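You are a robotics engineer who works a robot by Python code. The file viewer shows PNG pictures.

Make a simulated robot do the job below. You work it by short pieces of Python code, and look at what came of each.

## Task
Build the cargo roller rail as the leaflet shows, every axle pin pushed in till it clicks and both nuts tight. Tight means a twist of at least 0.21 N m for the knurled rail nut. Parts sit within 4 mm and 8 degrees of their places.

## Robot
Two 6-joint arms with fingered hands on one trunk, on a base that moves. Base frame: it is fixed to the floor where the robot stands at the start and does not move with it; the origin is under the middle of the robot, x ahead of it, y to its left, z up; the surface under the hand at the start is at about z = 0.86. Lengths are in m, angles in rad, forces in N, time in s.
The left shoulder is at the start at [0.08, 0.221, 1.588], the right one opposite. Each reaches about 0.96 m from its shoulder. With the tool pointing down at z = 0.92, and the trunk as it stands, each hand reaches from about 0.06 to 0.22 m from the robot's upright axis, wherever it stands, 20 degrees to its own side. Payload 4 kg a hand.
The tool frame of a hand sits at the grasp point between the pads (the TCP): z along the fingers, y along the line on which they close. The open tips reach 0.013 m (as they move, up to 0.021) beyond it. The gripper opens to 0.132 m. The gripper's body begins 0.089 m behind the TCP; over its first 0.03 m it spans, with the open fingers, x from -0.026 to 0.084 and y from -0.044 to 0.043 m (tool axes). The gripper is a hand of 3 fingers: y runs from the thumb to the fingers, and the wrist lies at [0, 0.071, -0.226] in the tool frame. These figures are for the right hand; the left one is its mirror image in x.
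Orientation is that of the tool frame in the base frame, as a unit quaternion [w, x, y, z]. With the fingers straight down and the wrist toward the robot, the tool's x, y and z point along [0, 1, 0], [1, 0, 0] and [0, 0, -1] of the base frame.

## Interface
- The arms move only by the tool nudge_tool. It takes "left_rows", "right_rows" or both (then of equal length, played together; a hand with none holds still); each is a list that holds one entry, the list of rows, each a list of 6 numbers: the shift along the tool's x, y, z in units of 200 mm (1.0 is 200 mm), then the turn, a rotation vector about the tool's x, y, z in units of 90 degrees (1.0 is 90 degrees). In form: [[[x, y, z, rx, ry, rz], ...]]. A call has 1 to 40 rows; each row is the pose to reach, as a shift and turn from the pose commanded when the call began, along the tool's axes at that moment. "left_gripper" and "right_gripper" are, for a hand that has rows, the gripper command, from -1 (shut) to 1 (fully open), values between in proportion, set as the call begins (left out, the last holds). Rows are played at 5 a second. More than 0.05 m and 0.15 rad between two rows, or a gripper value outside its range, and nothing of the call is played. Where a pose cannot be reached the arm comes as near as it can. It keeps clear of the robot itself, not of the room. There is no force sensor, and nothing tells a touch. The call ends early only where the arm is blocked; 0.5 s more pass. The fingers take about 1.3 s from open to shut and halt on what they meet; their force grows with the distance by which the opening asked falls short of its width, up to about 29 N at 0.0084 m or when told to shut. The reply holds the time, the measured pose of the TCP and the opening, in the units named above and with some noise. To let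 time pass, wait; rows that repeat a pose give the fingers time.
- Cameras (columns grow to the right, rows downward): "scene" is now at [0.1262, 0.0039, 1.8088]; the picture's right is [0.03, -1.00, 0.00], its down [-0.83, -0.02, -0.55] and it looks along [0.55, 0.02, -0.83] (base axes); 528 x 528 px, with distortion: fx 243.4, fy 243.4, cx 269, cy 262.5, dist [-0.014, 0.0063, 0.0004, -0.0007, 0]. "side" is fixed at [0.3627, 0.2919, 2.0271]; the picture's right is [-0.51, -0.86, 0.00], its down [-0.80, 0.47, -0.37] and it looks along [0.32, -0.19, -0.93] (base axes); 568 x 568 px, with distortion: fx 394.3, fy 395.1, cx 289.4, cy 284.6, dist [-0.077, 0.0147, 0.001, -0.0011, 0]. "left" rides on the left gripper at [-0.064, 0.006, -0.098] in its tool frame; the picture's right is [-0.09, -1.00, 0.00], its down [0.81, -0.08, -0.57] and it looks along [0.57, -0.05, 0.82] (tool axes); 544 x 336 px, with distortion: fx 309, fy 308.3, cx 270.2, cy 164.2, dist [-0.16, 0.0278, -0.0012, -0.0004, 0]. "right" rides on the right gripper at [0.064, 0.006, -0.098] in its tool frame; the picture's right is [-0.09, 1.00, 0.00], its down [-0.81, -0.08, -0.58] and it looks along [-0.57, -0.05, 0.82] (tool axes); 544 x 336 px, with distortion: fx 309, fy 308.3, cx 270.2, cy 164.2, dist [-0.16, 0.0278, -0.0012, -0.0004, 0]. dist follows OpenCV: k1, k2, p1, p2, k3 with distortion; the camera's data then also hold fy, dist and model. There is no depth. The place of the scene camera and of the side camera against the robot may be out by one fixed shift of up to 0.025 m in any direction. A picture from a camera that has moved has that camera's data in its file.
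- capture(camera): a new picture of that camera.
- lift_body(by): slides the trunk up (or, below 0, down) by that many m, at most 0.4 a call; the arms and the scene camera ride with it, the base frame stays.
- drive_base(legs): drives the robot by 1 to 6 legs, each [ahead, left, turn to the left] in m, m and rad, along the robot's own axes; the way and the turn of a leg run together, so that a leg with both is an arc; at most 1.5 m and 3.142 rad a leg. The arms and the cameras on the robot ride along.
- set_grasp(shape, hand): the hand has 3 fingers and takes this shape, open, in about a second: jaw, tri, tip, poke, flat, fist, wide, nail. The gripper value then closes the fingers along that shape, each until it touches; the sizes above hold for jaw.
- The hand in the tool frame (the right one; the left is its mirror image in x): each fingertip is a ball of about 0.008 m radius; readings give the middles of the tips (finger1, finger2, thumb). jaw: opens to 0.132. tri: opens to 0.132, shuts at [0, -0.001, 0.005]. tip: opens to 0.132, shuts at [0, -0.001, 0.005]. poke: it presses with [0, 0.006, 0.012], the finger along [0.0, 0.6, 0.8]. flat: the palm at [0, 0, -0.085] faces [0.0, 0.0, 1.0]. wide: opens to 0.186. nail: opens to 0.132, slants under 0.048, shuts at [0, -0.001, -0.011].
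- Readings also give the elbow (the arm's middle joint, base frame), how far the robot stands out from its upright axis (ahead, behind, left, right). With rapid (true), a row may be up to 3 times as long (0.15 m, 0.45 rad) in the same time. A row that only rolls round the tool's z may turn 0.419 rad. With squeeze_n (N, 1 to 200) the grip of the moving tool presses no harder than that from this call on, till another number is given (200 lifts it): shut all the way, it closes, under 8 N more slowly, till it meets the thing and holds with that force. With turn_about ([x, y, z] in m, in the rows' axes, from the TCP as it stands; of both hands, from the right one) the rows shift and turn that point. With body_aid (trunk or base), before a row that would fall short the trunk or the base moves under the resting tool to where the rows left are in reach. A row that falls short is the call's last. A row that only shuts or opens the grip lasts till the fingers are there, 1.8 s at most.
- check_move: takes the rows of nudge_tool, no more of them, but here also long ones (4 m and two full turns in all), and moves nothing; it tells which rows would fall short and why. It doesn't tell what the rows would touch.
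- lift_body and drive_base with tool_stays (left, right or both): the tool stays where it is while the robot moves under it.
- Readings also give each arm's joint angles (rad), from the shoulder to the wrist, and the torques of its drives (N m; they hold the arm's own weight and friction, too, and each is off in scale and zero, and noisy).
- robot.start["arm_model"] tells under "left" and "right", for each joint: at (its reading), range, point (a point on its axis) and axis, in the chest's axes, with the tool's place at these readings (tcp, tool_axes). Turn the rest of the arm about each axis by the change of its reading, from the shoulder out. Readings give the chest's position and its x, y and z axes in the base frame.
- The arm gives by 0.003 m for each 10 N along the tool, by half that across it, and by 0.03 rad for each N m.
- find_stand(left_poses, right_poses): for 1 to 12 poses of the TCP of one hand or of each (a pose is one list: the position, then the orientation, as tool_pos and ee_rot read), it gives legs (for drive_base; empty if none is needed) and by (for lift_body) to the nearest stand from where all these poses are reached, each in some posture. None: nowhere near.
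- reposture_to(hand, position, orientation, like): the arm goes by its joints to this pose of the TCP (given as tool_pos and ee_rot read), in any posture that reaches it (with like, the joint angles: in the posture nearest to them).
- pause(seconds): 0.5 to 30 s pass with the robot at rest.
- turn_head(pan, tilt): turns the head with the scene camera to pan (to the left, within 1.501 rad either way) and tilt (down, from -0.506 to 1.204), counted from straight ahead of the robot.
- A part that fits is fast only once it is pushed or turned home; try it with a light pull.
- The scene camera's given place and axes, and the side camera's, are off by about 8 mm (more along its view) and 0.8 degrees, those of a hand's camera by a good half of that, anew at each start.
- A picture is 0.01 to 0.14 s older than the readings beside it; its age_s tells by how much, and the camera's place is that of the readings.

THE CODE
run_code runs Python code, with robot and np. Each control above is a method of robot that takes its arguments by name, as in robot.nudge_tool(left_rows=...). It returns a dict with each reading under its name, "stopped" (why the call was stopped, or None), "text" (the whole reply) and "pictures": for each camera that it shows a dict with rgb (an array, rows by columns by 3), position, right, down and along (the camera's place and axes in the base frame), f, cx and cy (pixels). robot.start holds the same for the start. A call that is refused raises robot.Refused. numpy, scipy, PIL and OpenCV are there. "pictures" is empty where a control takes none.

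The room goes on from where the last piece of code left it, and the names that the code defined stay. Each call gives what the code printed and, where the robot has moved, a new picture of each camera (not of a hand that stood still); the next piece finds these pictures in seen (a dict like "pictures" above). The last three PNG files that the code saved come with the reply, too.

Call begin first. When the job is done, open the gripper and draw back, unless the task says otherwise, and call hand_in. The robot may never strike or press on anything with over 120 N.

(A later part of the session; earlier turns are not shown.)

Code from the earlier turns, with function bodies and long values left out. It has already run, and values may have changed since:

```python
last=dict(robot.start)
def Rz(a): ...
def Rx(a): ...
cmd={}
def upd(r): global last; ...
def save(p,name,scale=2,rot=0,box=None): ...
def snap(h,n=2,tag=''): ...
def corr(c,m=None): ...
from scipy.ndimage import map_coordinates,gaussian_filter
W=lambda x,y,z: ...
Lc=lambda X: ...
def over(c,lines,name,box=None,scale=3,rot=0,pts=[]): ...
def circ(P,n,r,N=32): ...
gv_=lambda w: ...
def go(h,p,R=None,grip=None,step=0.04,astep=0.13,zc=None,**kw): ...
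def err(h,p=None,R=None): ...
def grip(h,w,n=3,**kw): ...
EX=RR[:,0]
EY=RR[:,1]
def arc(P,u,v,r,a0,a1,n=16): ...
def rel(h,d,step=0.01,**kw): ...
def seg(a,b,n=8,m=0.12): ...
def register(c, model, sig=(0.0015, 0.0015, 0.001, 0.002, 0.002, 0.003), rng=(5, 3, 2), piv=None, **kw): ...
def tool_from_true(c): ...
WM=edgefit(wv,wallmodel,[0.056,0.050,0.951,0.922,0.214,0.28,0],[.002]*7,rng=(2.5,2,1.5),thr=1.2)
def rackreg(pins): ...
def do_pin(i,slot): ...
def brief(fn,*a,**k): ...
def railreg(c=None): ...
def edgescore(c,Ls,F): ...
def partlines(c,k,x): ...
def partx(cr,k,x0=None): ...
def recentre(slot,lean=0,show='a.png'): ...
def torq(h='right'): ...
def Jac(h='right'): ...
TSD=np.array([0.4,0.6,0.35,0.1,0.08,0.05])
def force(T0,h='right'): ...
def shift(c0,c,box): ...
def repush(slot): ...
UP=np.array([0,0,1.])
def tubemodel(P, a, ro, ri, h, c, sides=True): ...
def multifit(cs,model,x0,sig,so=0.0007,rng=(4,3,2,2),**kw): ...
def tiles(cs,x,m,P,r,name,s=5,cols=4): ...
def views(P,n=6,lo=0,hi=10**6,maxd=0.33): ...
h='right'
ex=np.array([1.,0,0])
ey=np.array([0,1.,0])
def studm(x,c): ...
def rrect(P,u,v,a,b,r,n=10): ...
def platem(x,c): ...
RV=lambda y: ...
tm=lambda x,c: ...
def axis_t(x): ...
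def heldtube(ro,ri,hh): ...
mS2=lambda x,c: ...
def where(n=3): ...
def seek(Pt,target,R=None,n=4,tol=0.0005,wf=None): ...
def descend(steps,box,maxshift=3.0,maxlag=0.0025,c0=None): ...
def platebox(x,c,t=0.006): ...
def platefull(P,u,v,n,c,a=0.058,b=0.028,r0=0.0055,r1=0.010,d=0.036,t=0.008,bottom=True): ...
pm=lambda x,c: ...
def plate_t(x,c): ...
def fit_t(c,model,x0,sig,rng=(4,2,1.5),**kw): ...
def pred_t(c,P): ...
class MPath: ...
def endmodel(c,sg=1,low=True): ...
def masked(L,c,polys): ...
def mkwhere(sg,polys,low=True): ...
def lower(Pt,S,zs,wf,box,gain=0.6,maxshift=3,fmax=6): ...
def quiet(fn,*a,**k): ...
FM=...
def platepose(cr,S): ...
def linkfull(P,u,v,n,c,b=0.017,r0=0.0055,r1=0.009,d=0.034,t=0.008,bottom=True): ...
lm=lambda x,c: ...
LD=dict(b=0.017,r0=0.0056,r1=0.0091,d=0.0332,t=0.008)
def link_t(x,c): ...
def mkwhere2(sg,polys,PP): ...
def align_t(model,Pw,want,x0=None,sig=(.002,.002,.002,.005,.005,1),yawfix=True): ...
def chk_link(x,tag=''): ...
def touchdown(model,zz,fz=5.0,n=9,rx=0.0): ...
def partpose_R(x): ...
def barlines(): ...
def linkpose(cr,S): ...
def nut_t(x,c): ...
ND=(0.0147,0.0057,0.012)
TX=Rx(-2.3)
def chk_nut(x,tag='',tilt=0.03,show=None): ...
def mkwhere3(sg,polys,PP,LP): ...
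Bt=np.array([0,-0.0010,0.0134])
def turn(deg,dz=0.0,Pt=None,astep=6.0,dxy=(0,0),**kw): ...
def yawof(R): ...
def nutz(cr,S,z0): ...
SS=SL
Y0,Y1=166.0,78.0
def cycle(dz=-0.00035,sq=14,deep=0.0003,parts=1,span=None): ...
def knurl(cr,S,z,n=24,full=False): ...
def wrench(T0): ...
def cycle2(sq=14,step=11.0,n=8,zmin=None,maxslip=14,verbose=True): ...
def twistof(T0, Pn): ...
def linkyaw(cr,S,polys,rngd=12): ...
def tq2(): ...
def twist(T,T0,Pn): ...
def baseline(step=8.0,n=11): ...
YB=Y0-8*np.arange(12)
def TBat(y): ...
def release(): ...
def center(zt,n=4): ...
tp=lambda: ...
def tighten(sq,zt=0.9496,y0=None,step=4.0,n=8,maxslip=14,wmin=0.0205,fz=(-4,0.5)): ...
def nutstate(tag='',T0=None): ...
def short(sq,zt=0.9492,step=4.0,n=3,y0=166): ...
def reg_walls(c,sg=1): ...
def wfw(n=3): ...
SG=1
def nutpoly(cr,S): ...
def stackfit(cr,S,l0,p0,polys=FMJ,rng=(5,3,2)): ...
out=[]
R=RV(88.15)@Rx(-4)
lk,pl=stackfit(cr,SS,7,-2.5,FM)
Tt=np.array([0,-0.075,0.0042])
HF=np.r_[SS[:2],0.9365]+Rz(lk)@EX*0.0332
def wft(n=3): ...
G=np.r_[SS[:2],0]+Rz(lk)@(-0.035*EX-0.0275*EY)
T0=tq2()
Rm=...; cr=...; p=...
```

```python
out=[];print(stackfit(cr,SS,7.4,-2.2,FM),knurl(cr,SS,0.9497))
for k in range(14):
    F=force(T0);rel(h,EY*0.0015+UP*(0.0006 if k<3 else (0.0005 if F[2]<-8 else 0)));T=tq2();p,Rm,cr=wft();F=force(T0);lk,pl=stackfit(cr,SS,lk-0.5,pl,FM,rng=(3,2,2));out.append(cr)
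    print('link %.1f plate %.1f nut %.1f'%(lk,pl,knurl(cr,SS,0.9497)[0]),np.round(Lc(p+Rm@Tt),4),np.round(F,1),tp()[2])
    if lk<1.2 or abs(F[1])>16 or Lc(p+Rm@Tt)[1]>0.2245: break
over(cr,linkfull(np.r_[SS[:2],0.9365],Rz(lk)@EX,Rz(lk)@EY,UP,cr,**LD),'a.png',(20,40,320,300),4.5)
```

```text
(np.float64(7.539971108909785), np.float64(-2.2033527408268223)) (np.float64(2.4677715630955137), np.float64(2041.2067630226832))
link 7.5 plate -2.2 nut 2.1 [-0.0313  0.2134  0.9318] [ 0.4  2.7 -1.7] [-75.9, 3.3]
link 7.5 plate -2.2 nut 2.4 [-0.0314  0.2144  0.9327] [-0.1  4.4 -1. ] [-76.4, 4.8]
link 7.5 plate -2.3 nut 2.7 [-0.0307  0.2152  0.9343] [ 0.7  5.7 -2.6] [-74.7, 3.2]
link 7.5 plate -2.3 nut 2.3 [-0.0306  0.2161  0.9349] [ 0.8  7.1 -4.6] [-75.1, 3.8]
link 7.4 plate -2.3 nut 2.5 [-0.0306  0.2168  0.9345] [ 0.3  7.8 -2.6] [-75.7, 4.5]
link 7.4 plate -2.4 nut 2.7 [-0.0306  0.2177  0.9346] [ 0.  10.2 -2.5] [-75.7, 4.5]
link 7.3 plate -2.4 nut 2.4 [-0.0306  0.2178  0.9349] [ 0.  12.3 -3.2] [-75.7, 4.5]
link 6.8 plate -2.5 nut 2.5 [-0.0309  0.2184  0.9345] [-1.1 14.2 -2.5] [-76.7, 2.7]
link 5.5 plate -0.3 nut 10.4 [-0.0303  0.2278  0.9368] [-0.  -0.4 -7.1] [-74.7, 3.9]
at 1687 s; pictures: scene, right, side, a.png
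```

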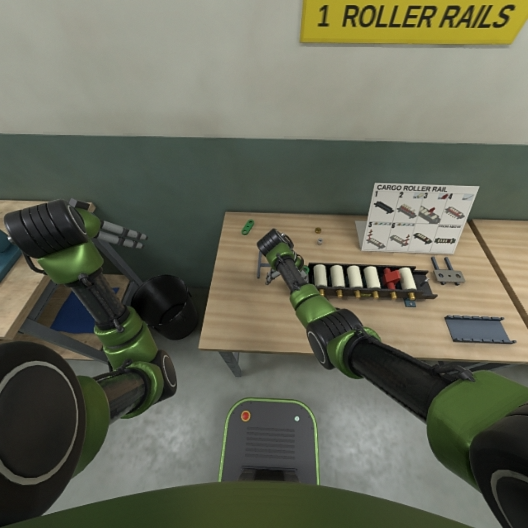

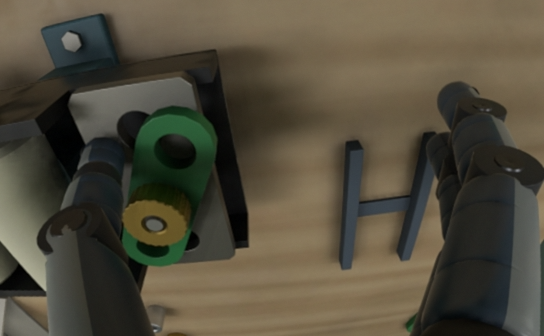

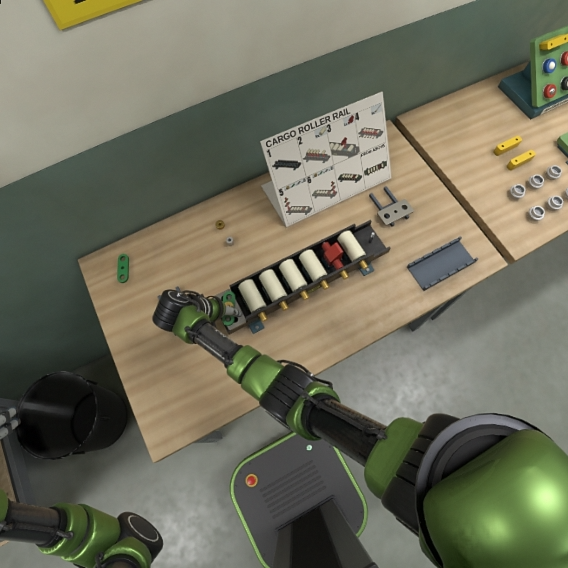

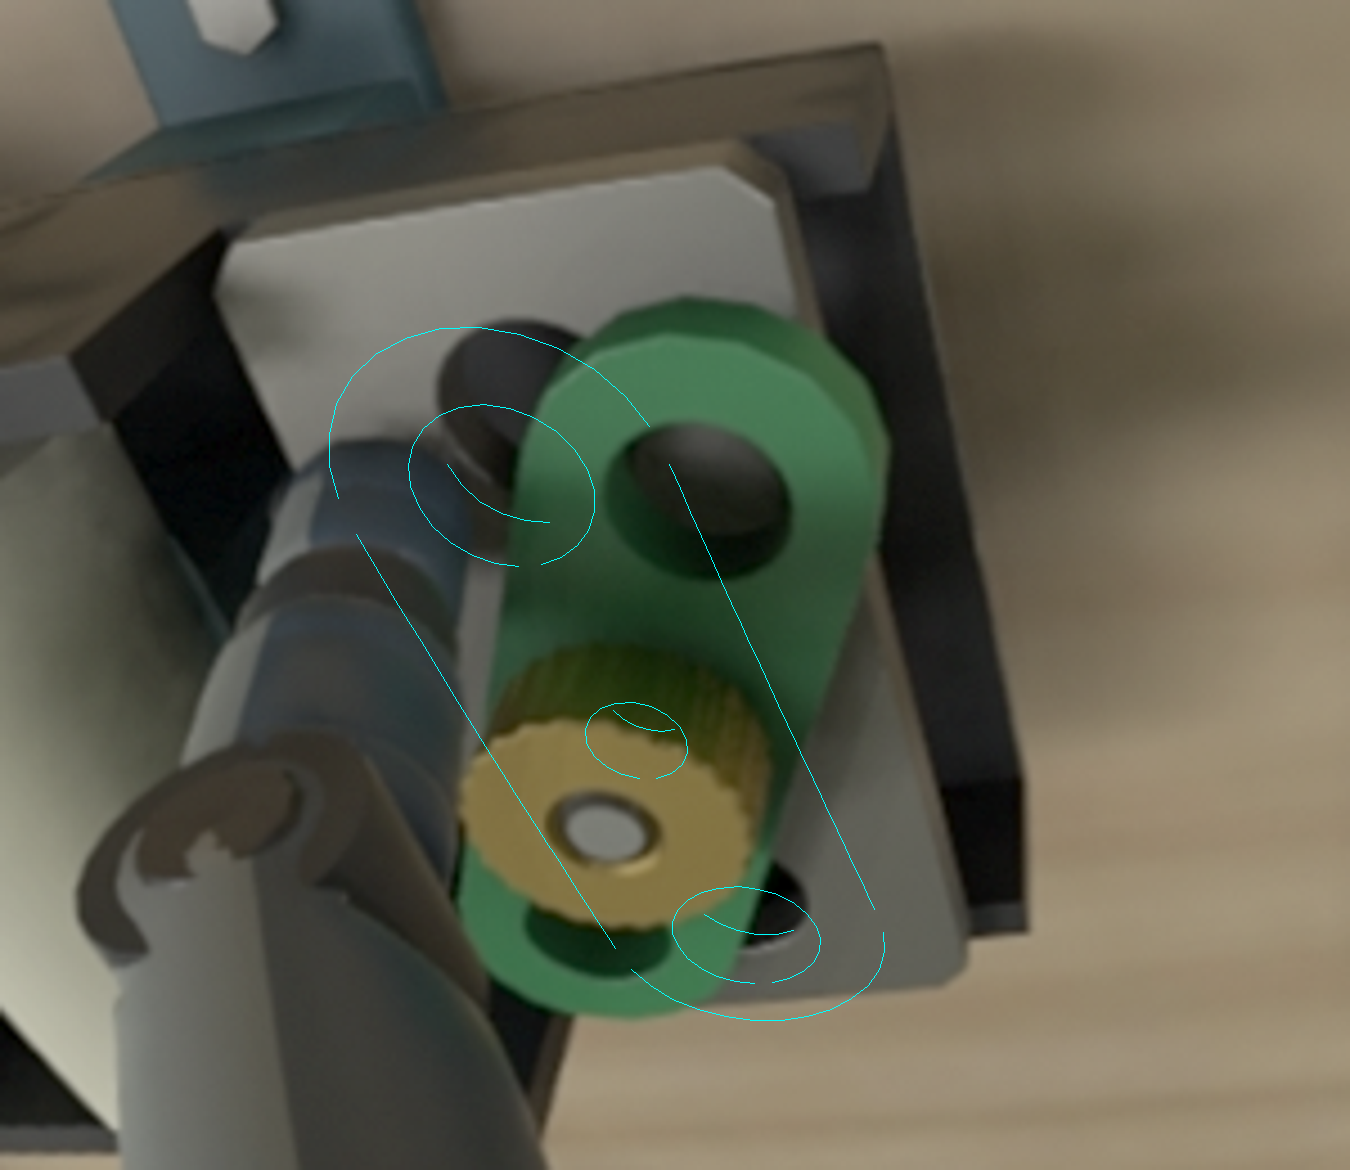

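```python
rel(h,[0,-0.001,0.006],step=0.003);rel(h,[0,0,0.04],step=0.012)
go(h,np.r_[SS[:2],0.985],RV(130),step=0.025);go(h,np.r_[SS[:2],0.975],RV(166));upd(robot.pause(seconds=0.5))
def wfo(n=4):
    c=snap('right',n);cr=quiet(register,corr(c),lambda cc:masked(endmodel(cc,SG,False)+[arc(SS,ex,ey,0.0039,0,345,24)],cc,FM),sig=(.0015,.0015,.0007,.001,.001,.002),rng=(4,2,2),verbose=False);p,R=tool_from_true(cr);return p,R,cr
p,Rm,cr=wfo();lk=linkyaw(cr,SS,FM,45);lk,pl=stackfit(cr,SS,lk,0,FM);print(lk,pl,'nut z',nutz(cr,SS,0.9497),knurl(cr,SS,0.9497))
over(cr,linkfull(np.r_[SS[:2],0.9365],Rz(lk)@EX,Rz(lk)@EY,UP,cr,**LD)[2:]+platefull(np.r_[SS[:2],0.9286],Rz(pl)@EX,Rz(pl)@EY,UP,cr)[6:],'a.png',(100,0,450,220),4.5)
```

```text
-26.480128733479454 0.4531769542171253 nut z 0.9496472093507251 (np.float64(10.929868889041696), np.float64(3265.166038826759))
at 1693 s; pictures: scene, right, side, a.png
```

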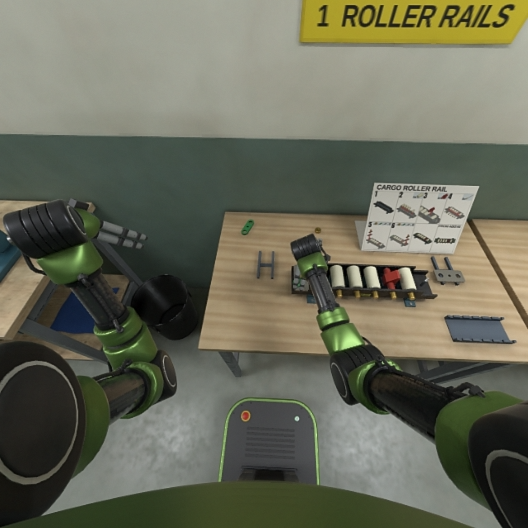

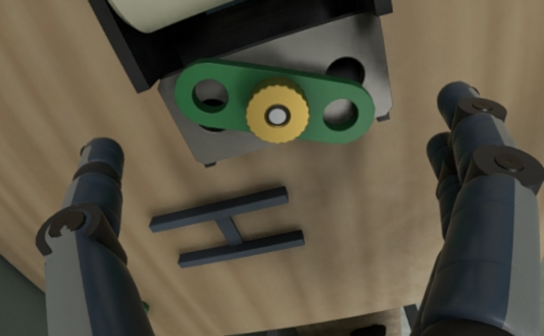

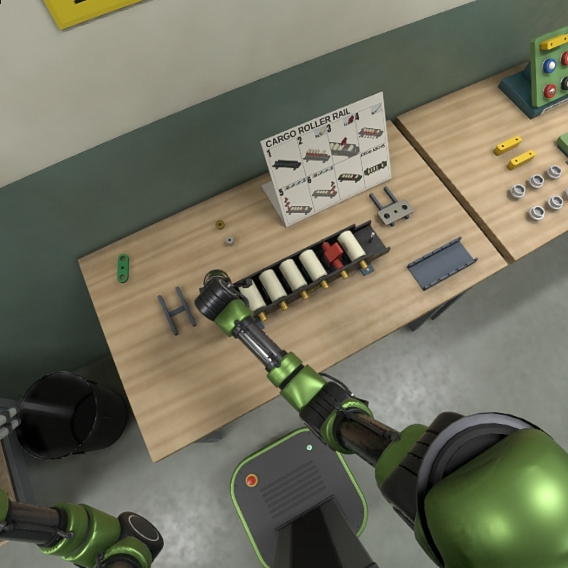

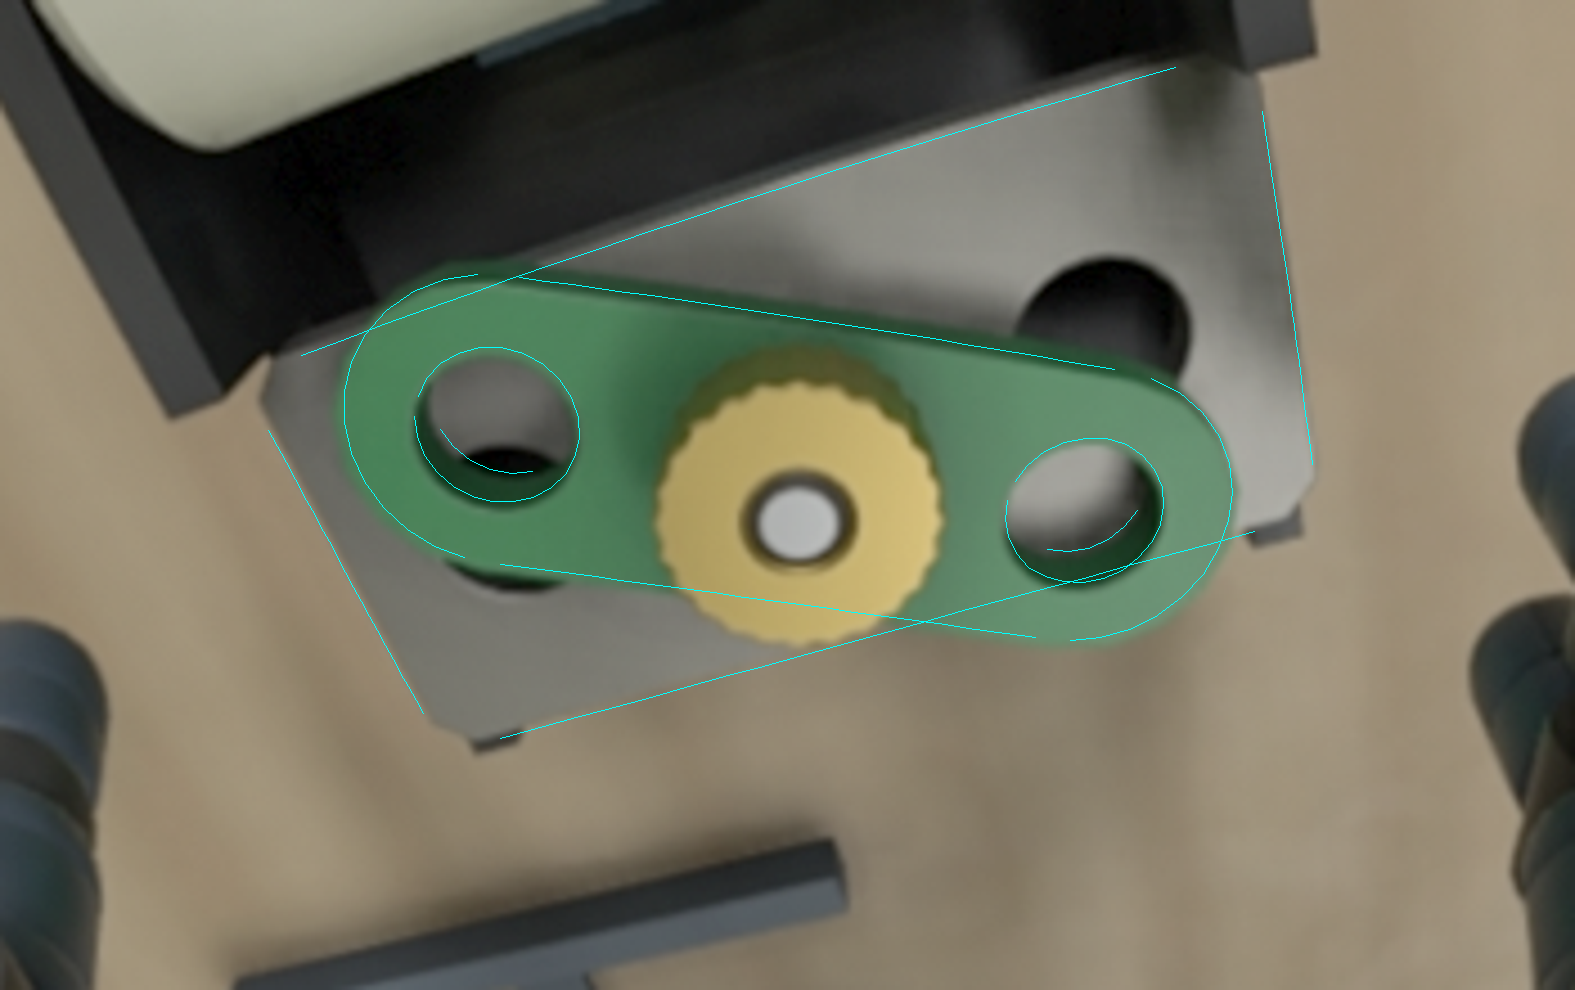

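```python
R=RV(88.15)@Rx(-4)
go(h,np.r_[SS[:2],0.985],RV(120));
def lpt(l,d=0.0,u=-0.034,v=0.025): return np.r_[SS[:2],0]+Rz(l)@(u*EX+(v+np.sign(v)*d)*EY)
G=lpt(lk,0.005)
go(h,np.r_[G[:2],0.98]-R@Tt,R,step=0.025)
p,Rm,cr=seek(Tt,np.r_[G[:2],0.952],R,wf=wft,n=2);T0=tq2()
p,Rm,cr=seek(Tt,np.r_[G[:2],0.938],R,wf=wft,n=3);print(np.round(force(T0),1))
def stack2(cr,lk,pl):
    l=lk-12+0*lk;F=gaussian_filter(cr['rgb'].astype(float),(0.6,0.6,0));polys=FM+[nutpoly(cr,SS)];ys=lk+np.arange(-10,10.1,1.0)
    sc=[edgescore(cr,masked(linkfull(np.r_[SS[:2],0.9365],Rz(y)@EX,Rz(y)@EY,UP,cr,**LD)[2:],cr,polys),F) for y in ys]
    return stackfit(cr,SS,ys[int(np.argmax(sc))],pl,FM,rng=(3,2,2))
out=[];a=lk;d=0.005
for k in range(22):
    if d>0: d-=0.0025
    else: a+=min(3.0,max(0.8,-lk*0.6))
    G=lpt(a,d);Tp=p+Rm@Tt;e=np.r_[G[:2],0.938]-Tp;e=np.clip(e,-0.0035,0.0035)*[0.9,0.9,0.6];rel(h,e,step=0.002)
    p,Rm,cr=wft();F=force(T0);lk,pl=stack2(cr,lk+1,pl);out.append(cr)
    print('a %.1f link %.1f plate %.1f nut %.1f'%(a,lk,pl,knurl(cr,SS,0.9497)[0]),np.round(Lc(p+Rm@Tt),4),np.round(F,1))
    if lk>-1.0 or np.linalg.norm(F)>6: break
over(cr,linkfull(np.r_[SS[:2],0.9365],Rz(lk)@EX,Rz(lk)@EY,UP,cr,**LD),'a.png',(0,40,320,300),4.5)
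```

```text
seek err mm [ -2.8  -0.  -26.5] deg [ 1.68  0.02 -0.11]
 seek err mm [0.2 0.4 2. ] deg [ 0.03 -0.13 -0.25]
 seek err mm [  0.3   0.2 -12.1] deg [-0.   -0.15 -0.29]
 seek err mm [-0.  -0.  -0.1] deg [-0.4   0.06  0.32]
[-0.1  0.1  0.6]
a -26.5 link -26.3 plate 0.5 nut 10.9 [-0.0175  0.2848  0.9374] [ 0.3  0.3 -0.4]
a -26.5 link -26.2 plate 0.7 nut 11.7 [-0.0185  0.2833  0.9369] [-0.5 -0.5  0.4]
a -23.5 link -25.7 plate 0.8 nut 10.9 [-0.0201  0.2818  0.9383] [-0.8 -1.7 -0.6]
a -20.5 link -22.9 plate 2.1 nut 13.6 [-0.0228  0.2798  0.9388] [-1.1 -2.2 -1.1]
a -17.5 link -20.6 plate 2.0 nut 0.6 [-0.0241  0.2785  0.9401] [-1.5 -2.6 -1.7]
a -14.5 link -16.7 plate 2.8 nut 5.8 [-0.0257  0.2772  0.9381] [-1.5 -1.6 -1.1]
a -11.5 link -14.9 plate 2.8 nut 8.3 [-0.0268  0.2768  0.9385] [-1.5 -2.  -1. ]
a -8.5 link -12.4 plate 2.8 nut 14.4 [-0.0305  0.2748  0.9386] [-0.3 -1.9 -1.8]
a -5.5 link -11.8 plate 2.9 nut 8.1 [-0.0315  0.2739  0.9389] [ 0.1 -3.  -1.9]
a -2.5 link -9.6 plate 3.0 nut 1.2 [-0.0333  0.2712  0.939 ] [ 0.4 -3.5 -2.5]
a 0.5 link -7.7 plate 2.9 nut 2.5 [-0.0367  0.2696  0.9384] [ 0.6 -4.2 -2.8]
a 3.5 link -6.6 plate 2.8 nut 13.6 [-0.0298  0.2678  0.938 ] [ 0.6 -4.1 -2.7]
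a 6.5 link -4.1 plate 2.7 nut 12.0 [-0.0312  0.2671  0.9383] [-1.2 -5.3 -2.2]
a 9.0 link -3.6 plate 2.9 nut 11.1 [-0.0336  0.2649  0.9388] [-3.7 -6.9 -1.8]
at 1712 s; pictures: scene, right, side, a.png
```

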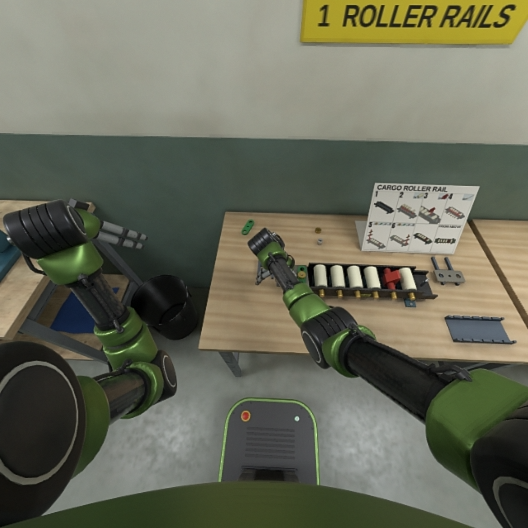

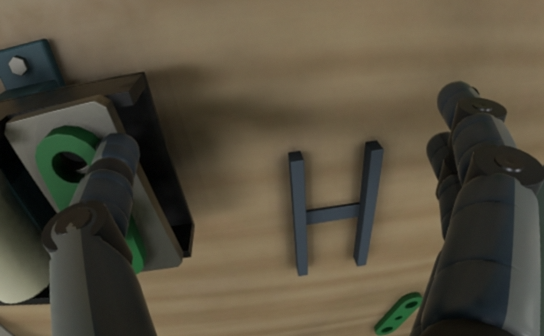

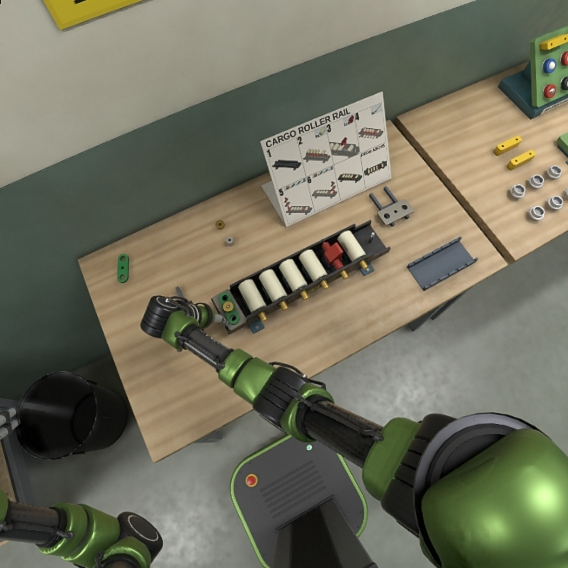

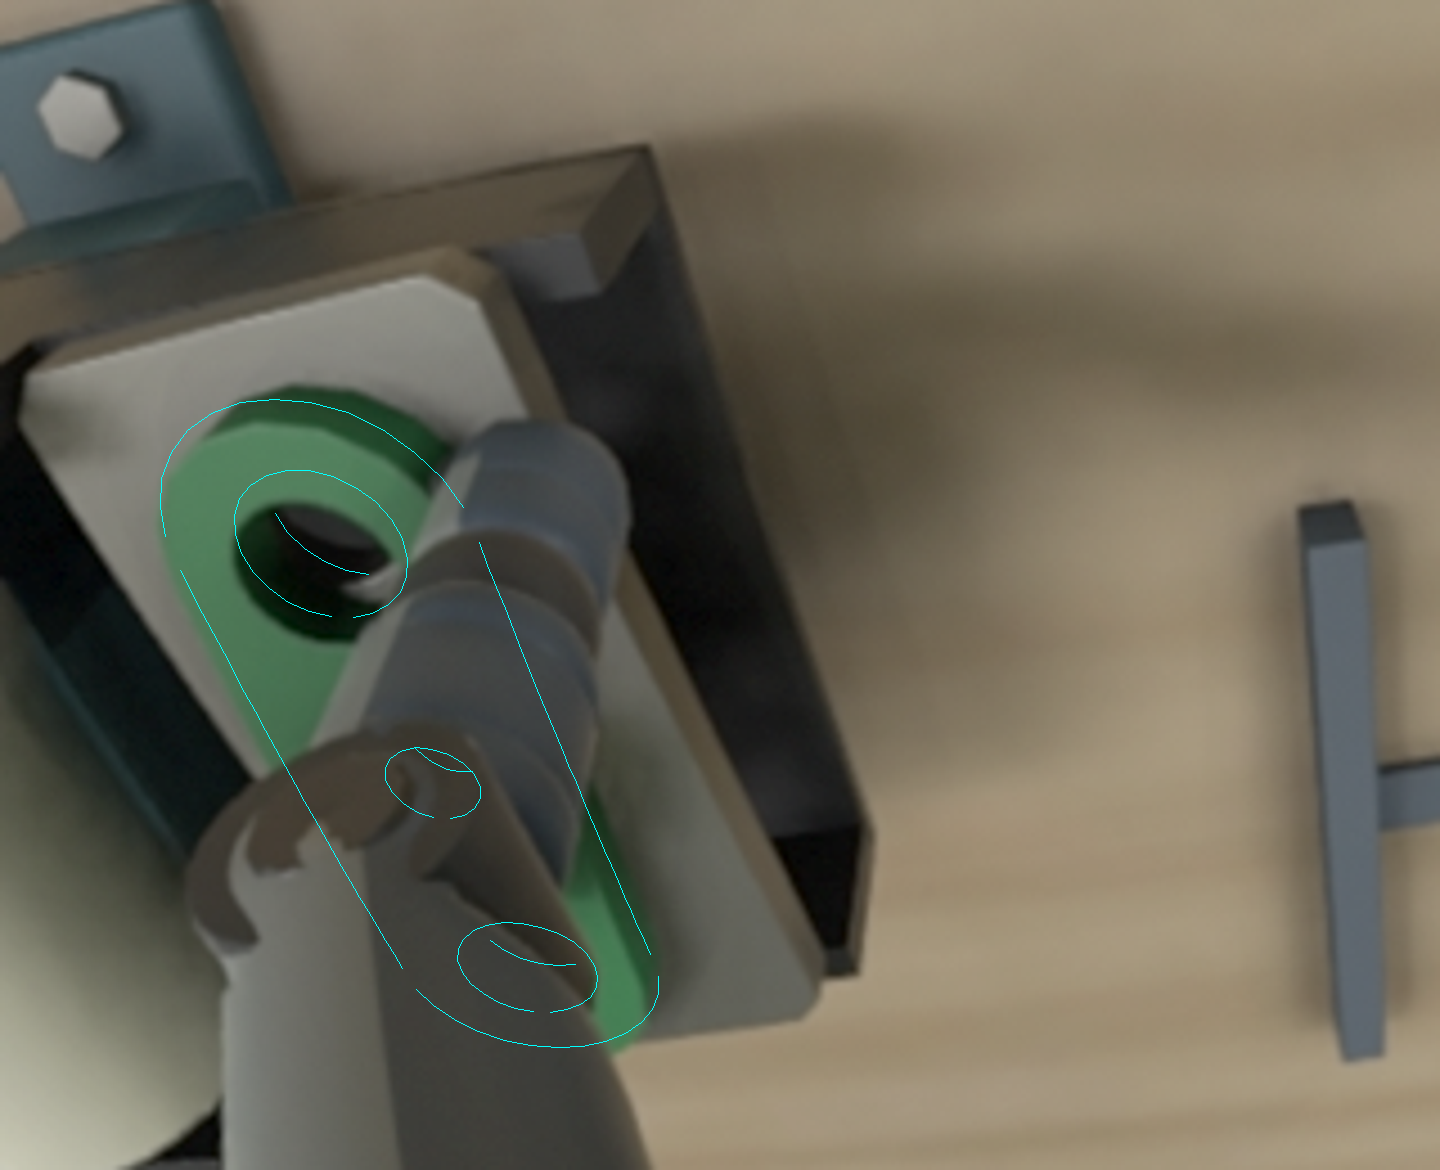

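```python
import inspect
print(cmd[h][0],Lc(cmd[h][0]), last['right_grip_width'])
T0=torq()
go(h,cmd[h][0]+0.005*EY-0.002*EX,step=0.002)
print(np.round(force(T0),1))
go(h,cmd[h][0]+0.002*EY+np.array([0,0,0.03]),step=0.005)
err(h)
c=snap(h,3);save(c,'a.png',2)
```

```text
[0.7104 0.3755 0.9499] [-0.0392  0.3367  0.9499] 0.1317
[1.8 1.3 1.5]
right at [0.709  0.3845 0.981 ] err mm [0.4 1.9 1.2] deg [ 0.    0.07 -0.  ] w 0.1318 q [-0.51  0.5   0.    1.08 -0.54 -1.86 -1.14]
at 1715 s; pictures: scene, right, side, a.png
```

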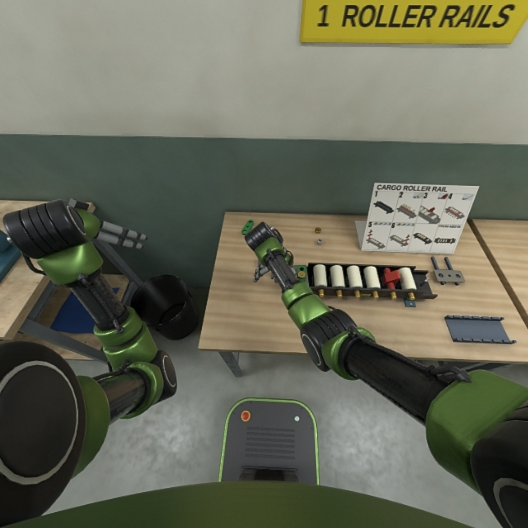

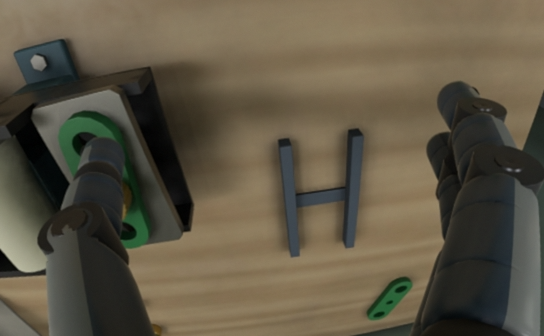

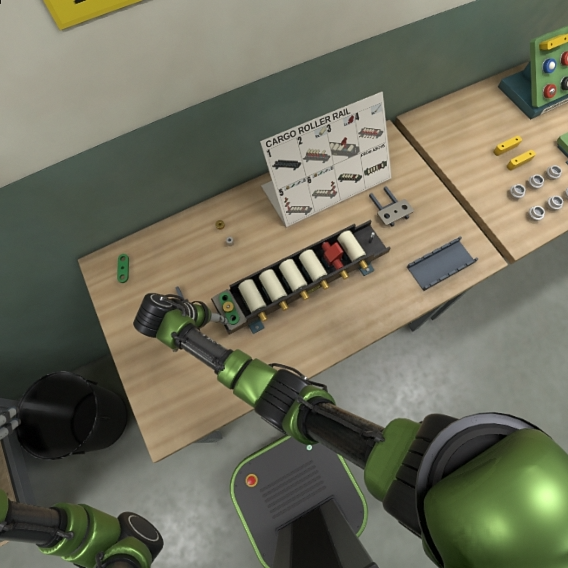

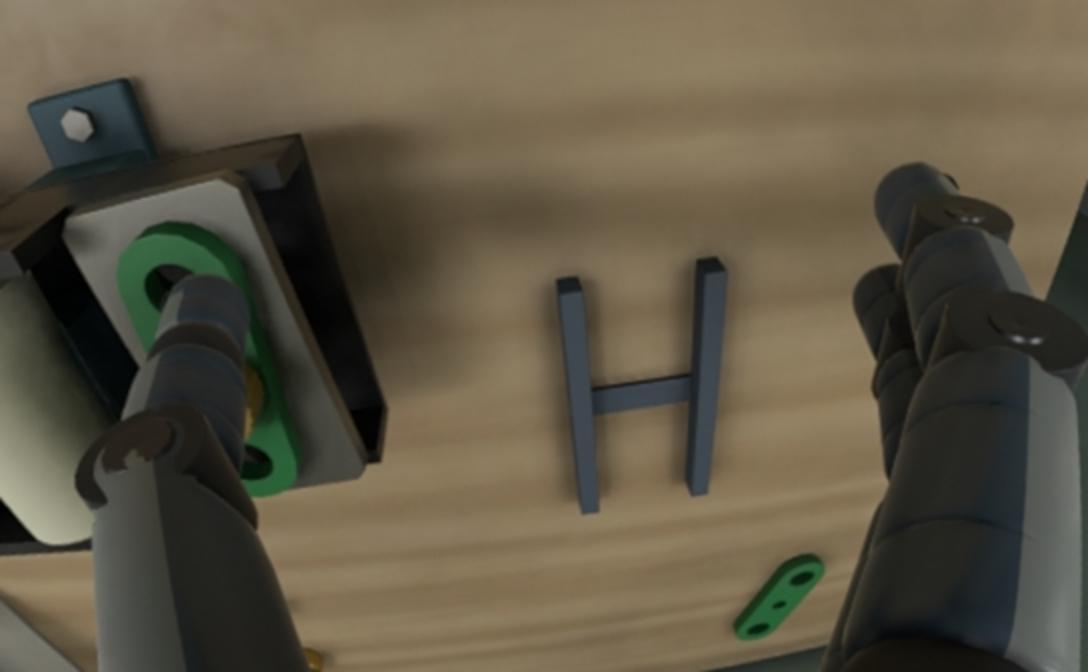

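```python
print(Y0,Y1,YB,ND,Bt,np.round(SS,4),WM)
R=RV(88.15)@TX
go(h,np.r_[cmd[h][0][:2],0.995],R)
go(h,np.r_[SS[:2],0.995],R,grip=gv_(0.07))
turn(166-yawof(cmd[h][1]),astep=8)
go(h,np.r_[cmd[h][0][:2],0.972],step=0.01)
upd(robot.pause(seconds=0.5))
p,Rm,cr=wfo(4);print(np.round(Lc(p+Rm@Bt),4),yawof(Rm))
lk,pl=stack2(cr,-3.6,2.8);print('link',lk,'plate',pl,'nutz',nutz(cr,SS,0.9497),knurl(cr,SS,0.9497))
over(cr,linkfull(np.r_[SS[:2],0.9365],Rz(lk)@EX,Rz(lk)@EY,UP,cr,**LD)+platefull(np.r_[SS[:2],0.9286],Rz(pl)@EX,Rz(pl)@EY,UP,cr,bottom=False)[3:]+endmodel(cr,1,False),'a.png',None,2)
save(cr,'b.png',5,box=(180,80,380,240))
```

```text
166.0 78.0 [166. 158. 150. 142. 134. 126. 118. 110. 102.  94.  86.  78.] (0.0147, 0.0057, 0.012) [ 0.     -0.001   0.0134] [0.7471 0.2823 0.9508] [0.058  0.0509 0.9488 0.9203 0.2142 0.2792 0.0003]
[0.002  0.2453 0.9572] 165.83510408069455
link -4.883644431856399 plate 2.87413264902075 nutz 0.9492576665526681 (np.float64(10.528558679406382), np.float64(3230.0221448863617))
at 1722 s; pictures: scene, right, side, a.png, b.png
```

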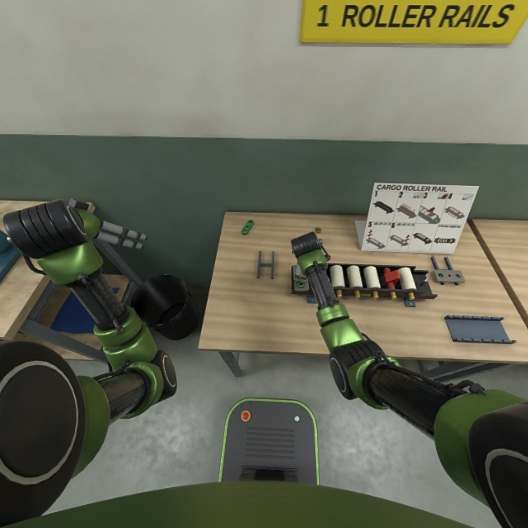

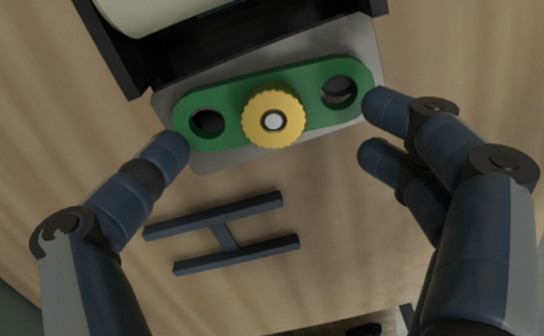

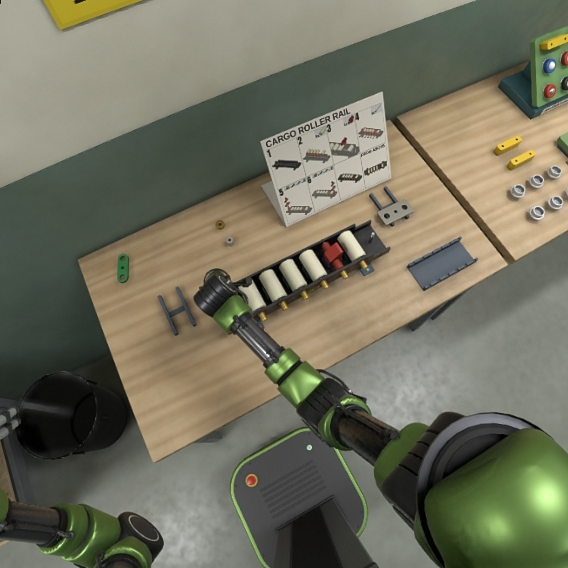

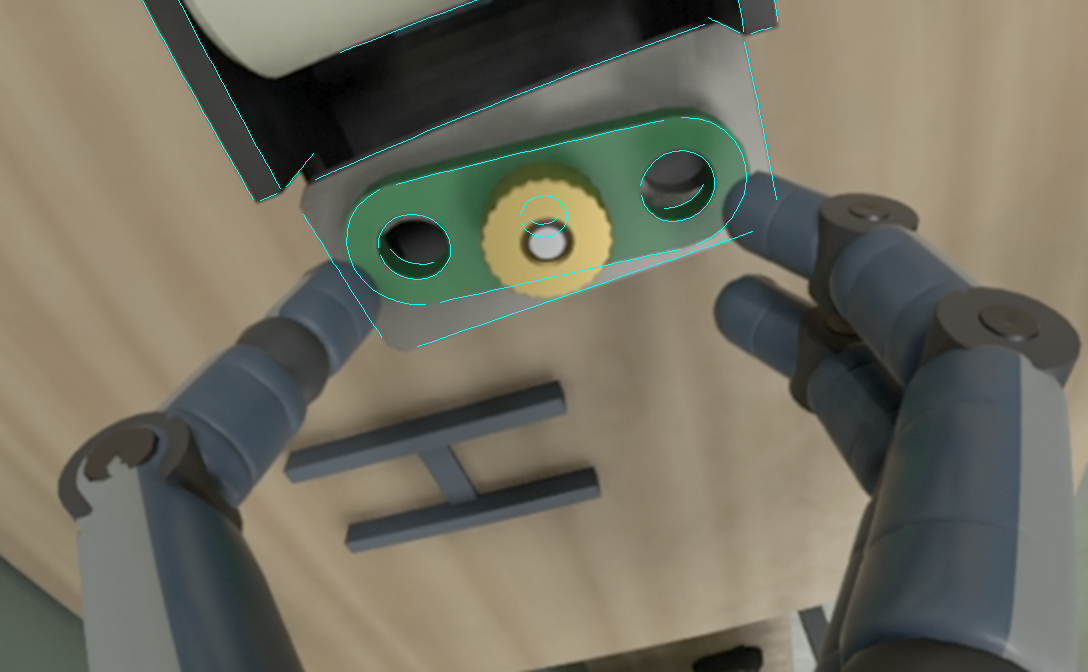

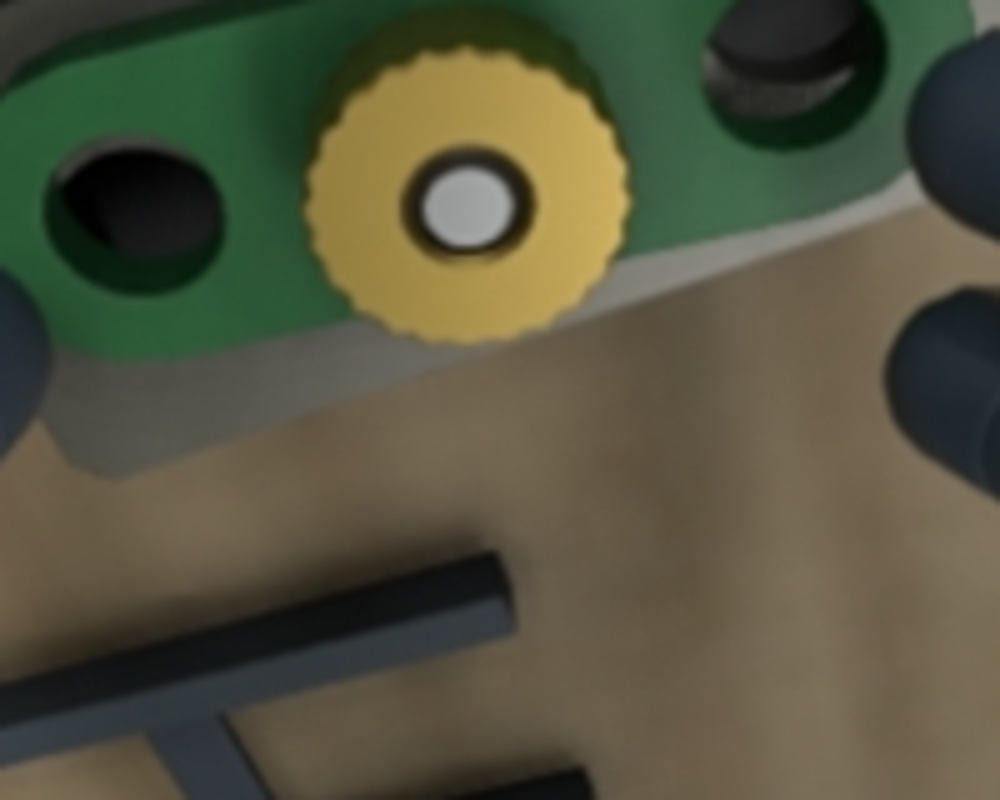

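```python
NZ=[0.9494];LK=[-4.9];PL=[2.9]
def wfn(n=3):
    c=snap('right',n)
    def mdl(cc):
        return masked(endmodel(cc,SG,False)+[arc(np.r_[SS[:2],NZ[0]],ex,ey,ND[0],0,352,46),arc(SS,ex,ey,0.0039,0,345,24),seg(W(-0.045,SG*WM[5],0.8942),W(0.045,SG*WM[5],0.8942),20,0.02)],cc,FM)
    cr=quiet(register,corr(c),mdl,sig=(.0015,.0015,.001,.001,.001,.002),rng=(4,2,2),verbose=False);p,R=tool_from_true(cr);return p,R,cr
def lyaw(cr,l0,rng=8):
    F=gaussian_filter(cr['rgb'].astype(float),(0.6,0.6,0));polys=FM+[nutpoly(cr,SS)];ys=l0+np.arange(-rng,rng+.1,0.5)
    sc=[edgescore(cr,masked(linkfull(np.r_[SS[:2],0.9365],Rz(y)@EX,Rz(y)@EY,UP,cr,**LD)[2:],cr,polys),F) for y in ys];return ys[int(np.argmax(sc))]
def st(tag='',pr=True):
    T=tq2();p,Rm,cr=wfn(3);T=(T+torq())/2;T0=TBat(yawof(cmd[h][1]));J=Jac(h)[:3].T;F=np.linalg.lstsq(J/TSD[:,None],(T-T0)/TSD,rcond=None)[0]
    Tp=p+np.array(last['right_fingertips'])@Rm.T;d=Tp[:,:2]-SS[:2];B=p+Rm@Bt;ph,am=knurl(cr,SS,NZ[0]);LK[0]=lyaw(cr,LK[0])
    s=dict(B=B,cr=cr,F=F,tw=twist(T,T0,SS),r=np.linalg.norm(d,axis=1)*1000,z=(Tp[:,2]-NZ[0])*1000,a=np.degrees(np.arctan2(d[:,1],d[:,0]))%360,ph=ph,am=am,yaw=yawof(Rm),w=last['right_grip_width'])
    if pr: print(tag,'yaw %.1f gz %.4f'%(s['yaw'],B[2]+0.012),'off',np.round((B-SS)[:2]*1000,1),'r',np.round(s['r'],1),'z',np.round(s['z'],1),'a',np.round(s['a']),'w %.4f'%s['w'],'F',np.round(F,1),'tw %.2f ph %.1f(%d) lk %.1f'%(s['tw'],ph,am/100,LK[0]))
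    return s
def ctr(gz,n=4,tol=0.0006):
    for i in range(n):
        s=st(pr=False);e=np.r_[SS[:2],gz-0.012]-s['B']
        if (np.linalg.norm(e[:2])<tol and abs(e[2])<0.0005) or i==n-1: break
        go(h,cmd[h][0]+0.8*e,step=0.004)
    return s
go(h,cmd[h][0],grip=gv_(0.040));s=ctr(0.957);s=st('open')
grip(h,0.036,2);s=ctr(0.9535);s=st('open')
save(s['cr'],'a.png',2)
```

```text
open yaw 165.9 gz 0.9576 off [0.1 0.3] r [29.9 30.5 28. ] z [6.3 5.7 4.6] a [188. 141. 347.] w 0.0392 F [ 0. -0. -0.] tw 0.00 ph 10.5(30) lk -3.9
open yaw 165.9 gz 0.9533 off [-0.  0.] r [29.5 30.1 27.1] z [1.8 0.7 0.5] a [189. 141. 345.] w 0.0360 F [ 0.3 -0.1 -0.5] tw 0.01 ph 10.7(26) lk -3.9
at 1732 s; pictures: scene, right, side, a.png
```

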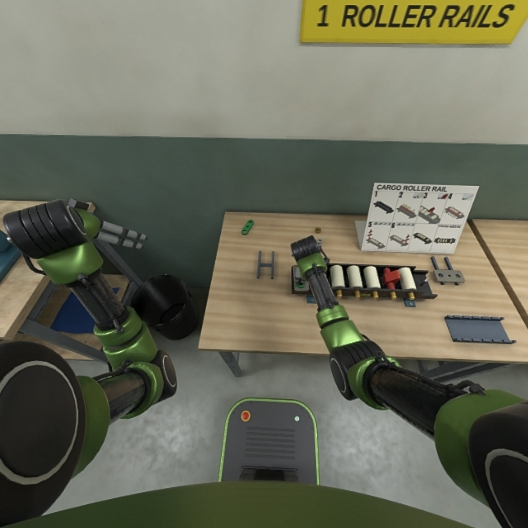

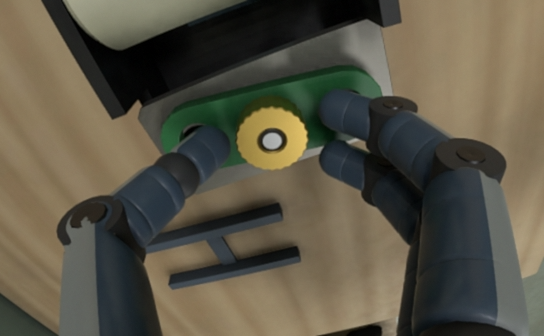

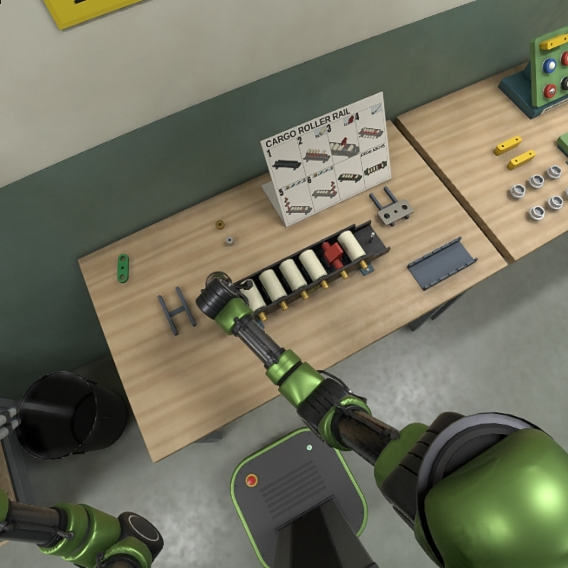

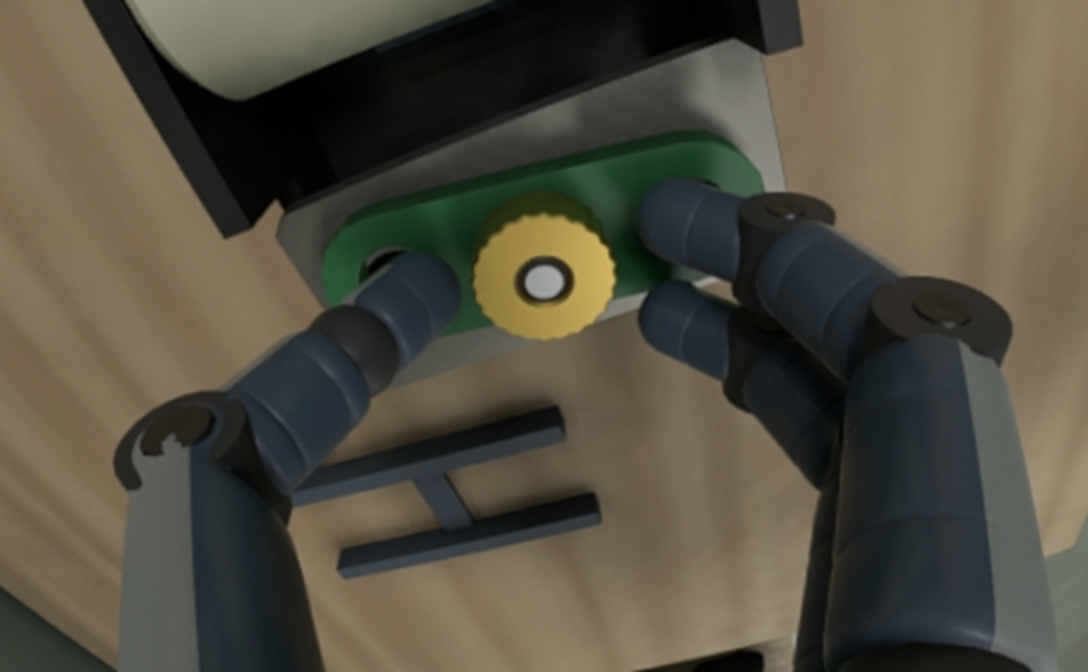

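```python
for i in range(14):
    rel(h,[0,0,-0.0005]);s=st('dn');print('      ',tp())
    if s['F'][2]<-3.5: break
rel(h,[0,0,0.002]);s=st('up')
```

```text
dn yaw 165.9 gz 0.9532 off [0.  0.1] r [29.4 30.1 27.2] z [1.7 0.6 0.5] a [189. 140. 345.] w 0.0360 F [-0.   0.1  0.2] tw 0.04 ph 10.6(26) lk -2.9
       [[26.4, 4.6], [26.5, 5.6], [-27.8, 3.7]]
dn yaw 165.9 gz 0.9532 off [0.  0.1] r [29.5 30.1 27.2] z [1.7 0.6 0.5] a [189. 141. 345.] w 0.0360 F [ 0.1 -0.  -0.1] tw 0.01 ph 10.6(26) lk -3.9
       [[26.4, 4.6], [26.5, 5.6], [-27.8, 3.7]]
dn yaw 165.9 gz 0.9526 off [ 1.1 -0.3] r [28.4 29.  28.3] z [ 1.1  0.  -0.2] a [190. 140. 345.] w 0.0360 F [ 0.1 -0.  -0.1] tw -0.00 ph 10.6(27) lk -3.9
       [[26.4, 4.6], [26.5, 5.6], [-27.8, 3.7]]
dn yaw 165.9 gz 0.9519 off [1.2 0.4] r [28.2 29.4 28.2] z [ 0.4 -0.7 -0.9] a [189. 139. 346.] w 0.0360 F [0.1 0.  0. ] tw -0.02 ph 10.6(24) lk -3.4
       [[26.4, 4.6], [26.5, 5.6], [-27.8, 3.7]]
dn yaw 165.9 gz 0.9512 off [0.3 0. ] r [29.2 29.8 27.5] z [-0.3 -1.4 -1.5] a [189. 140. 345.] w 0.0360 F [-0.  0.  0.] tw 0.00 ph 10.7(25) lk -3.4
       [[26.4, 4.6], [26.5, 5.6], [-27.8, 3.7]]
dn yaw 165.9 gz 0.9505 off [0.5 0.9] r [28.9 30.3 27.4] z [-1.1 -2.1 -2.2] a [188. 139. 347.] w 0.0360 F [ 0.  -0.1 -0.9] tw 0.03 ph 10.7(27) lk -3.4
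       [[26.4, 4.6], [26.5, 5.6], [-27.8, 3.7]]
dn yaw 165.9 gz 0.9498 off [0.6 0.6] r [28.8 30.  28.1] z [-1.7 -2.7 -3. ] a [188. 139. 346.] w 0.0384 F [ 0.1 -0.2 -0.8] tw -0.00 ph 10.6(26) lk -3.9
       [[26.4, 4.6], [26.5, 5.6], [-28.3, 3.7]]
dn yaw 165.9 gz 0.9502 off [0.9 0.3] r [28.6 29.6 27.7] z [-1.4 -2.4 -3.2] a [189. 139. 348.] w 0.0357 F [-0.8 -0.8 -0.5] tw 0.06 ph 10.6(26) lk -3.4
       [[26.4, 4.6], [26.5, 5.6], [-27.6, 4.4]]
dn yaw 165.9 gz 0.9497 off [0.8 0.2] r [28.7 29.6 27.6] z [-1.9 -2.9 -3.6] a [189. 139. 348.] w 0.0372 F [-1.  -0.8 -2.1] tw -0.05 ph 10.6(25) lk -3.9
       [[26.4, 4.6], [26.5, 5.6], [-27.6, 4.4]]
dn yaw 166.0 gz 0.9491 off [0.9 0.3] r [28.6 29.6 26.4] z [-2.5 -3.5 -4.9] a [189. 139. 347.] w 0.0353 F [-1.2 -1.3 -1.5] tw 0.02 ph 10.5(24) lk -3.9
       [[26.4, 4.6], [26.5, 5.6], [-26.3, 5.0]]
dn yaw 165.9 gz 0.9485 off [0.8 0.7] r [28.6 29.9 26.7] z [-3.  -4.  -4.2] a [188. 139. 346.] w 0.0365 F [-0.5  0.5 -2.1] tw -0.02 ph 10.5(24) lk -3.9
       [[26.4, 4.6], [26.5, 5.6], [-26.7, 3.7]]
dn yaw 166.0 gz 0.9490 off [0.4 1.1] r [28.9 28.4 26.2] z [-2.5 -2.3 -3.8] a [188. 139. 346.] w 0.0352 F [-1.6 -0.7 -2.5] tw 0.02 ph 10.6(28) lk -3.4
       [[26.4, 4.6], [24.8, 4.3], [-26.7, 3.7]]
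dn yaw 165.9 gz 0.9484 off [0.7 1. ] r [28.6 29.3 26.5] z [-3.1 -4.5 -4.4] a [188. 140. 346.] w 0.0375 F [-0.9 -0.9 -4. ] tw 0.04 ph 10.6(24) lk -3.4
       [[26.4, 4.6], [26.2, 5.9], [-26.7, 3.7]]
up yaw 166.0 gz 0.9491 off [0.5 0.9] r [28.5 29.7 26.3] z [-3.8 -3.6 -3.7] a [189. 139. 348.] w 0.0358 F [-1.8 -1.3 -0.2] tw -0.01 ph 10.6(26) lk -3.4
at 1746 s; pictures: scene, right, side
```

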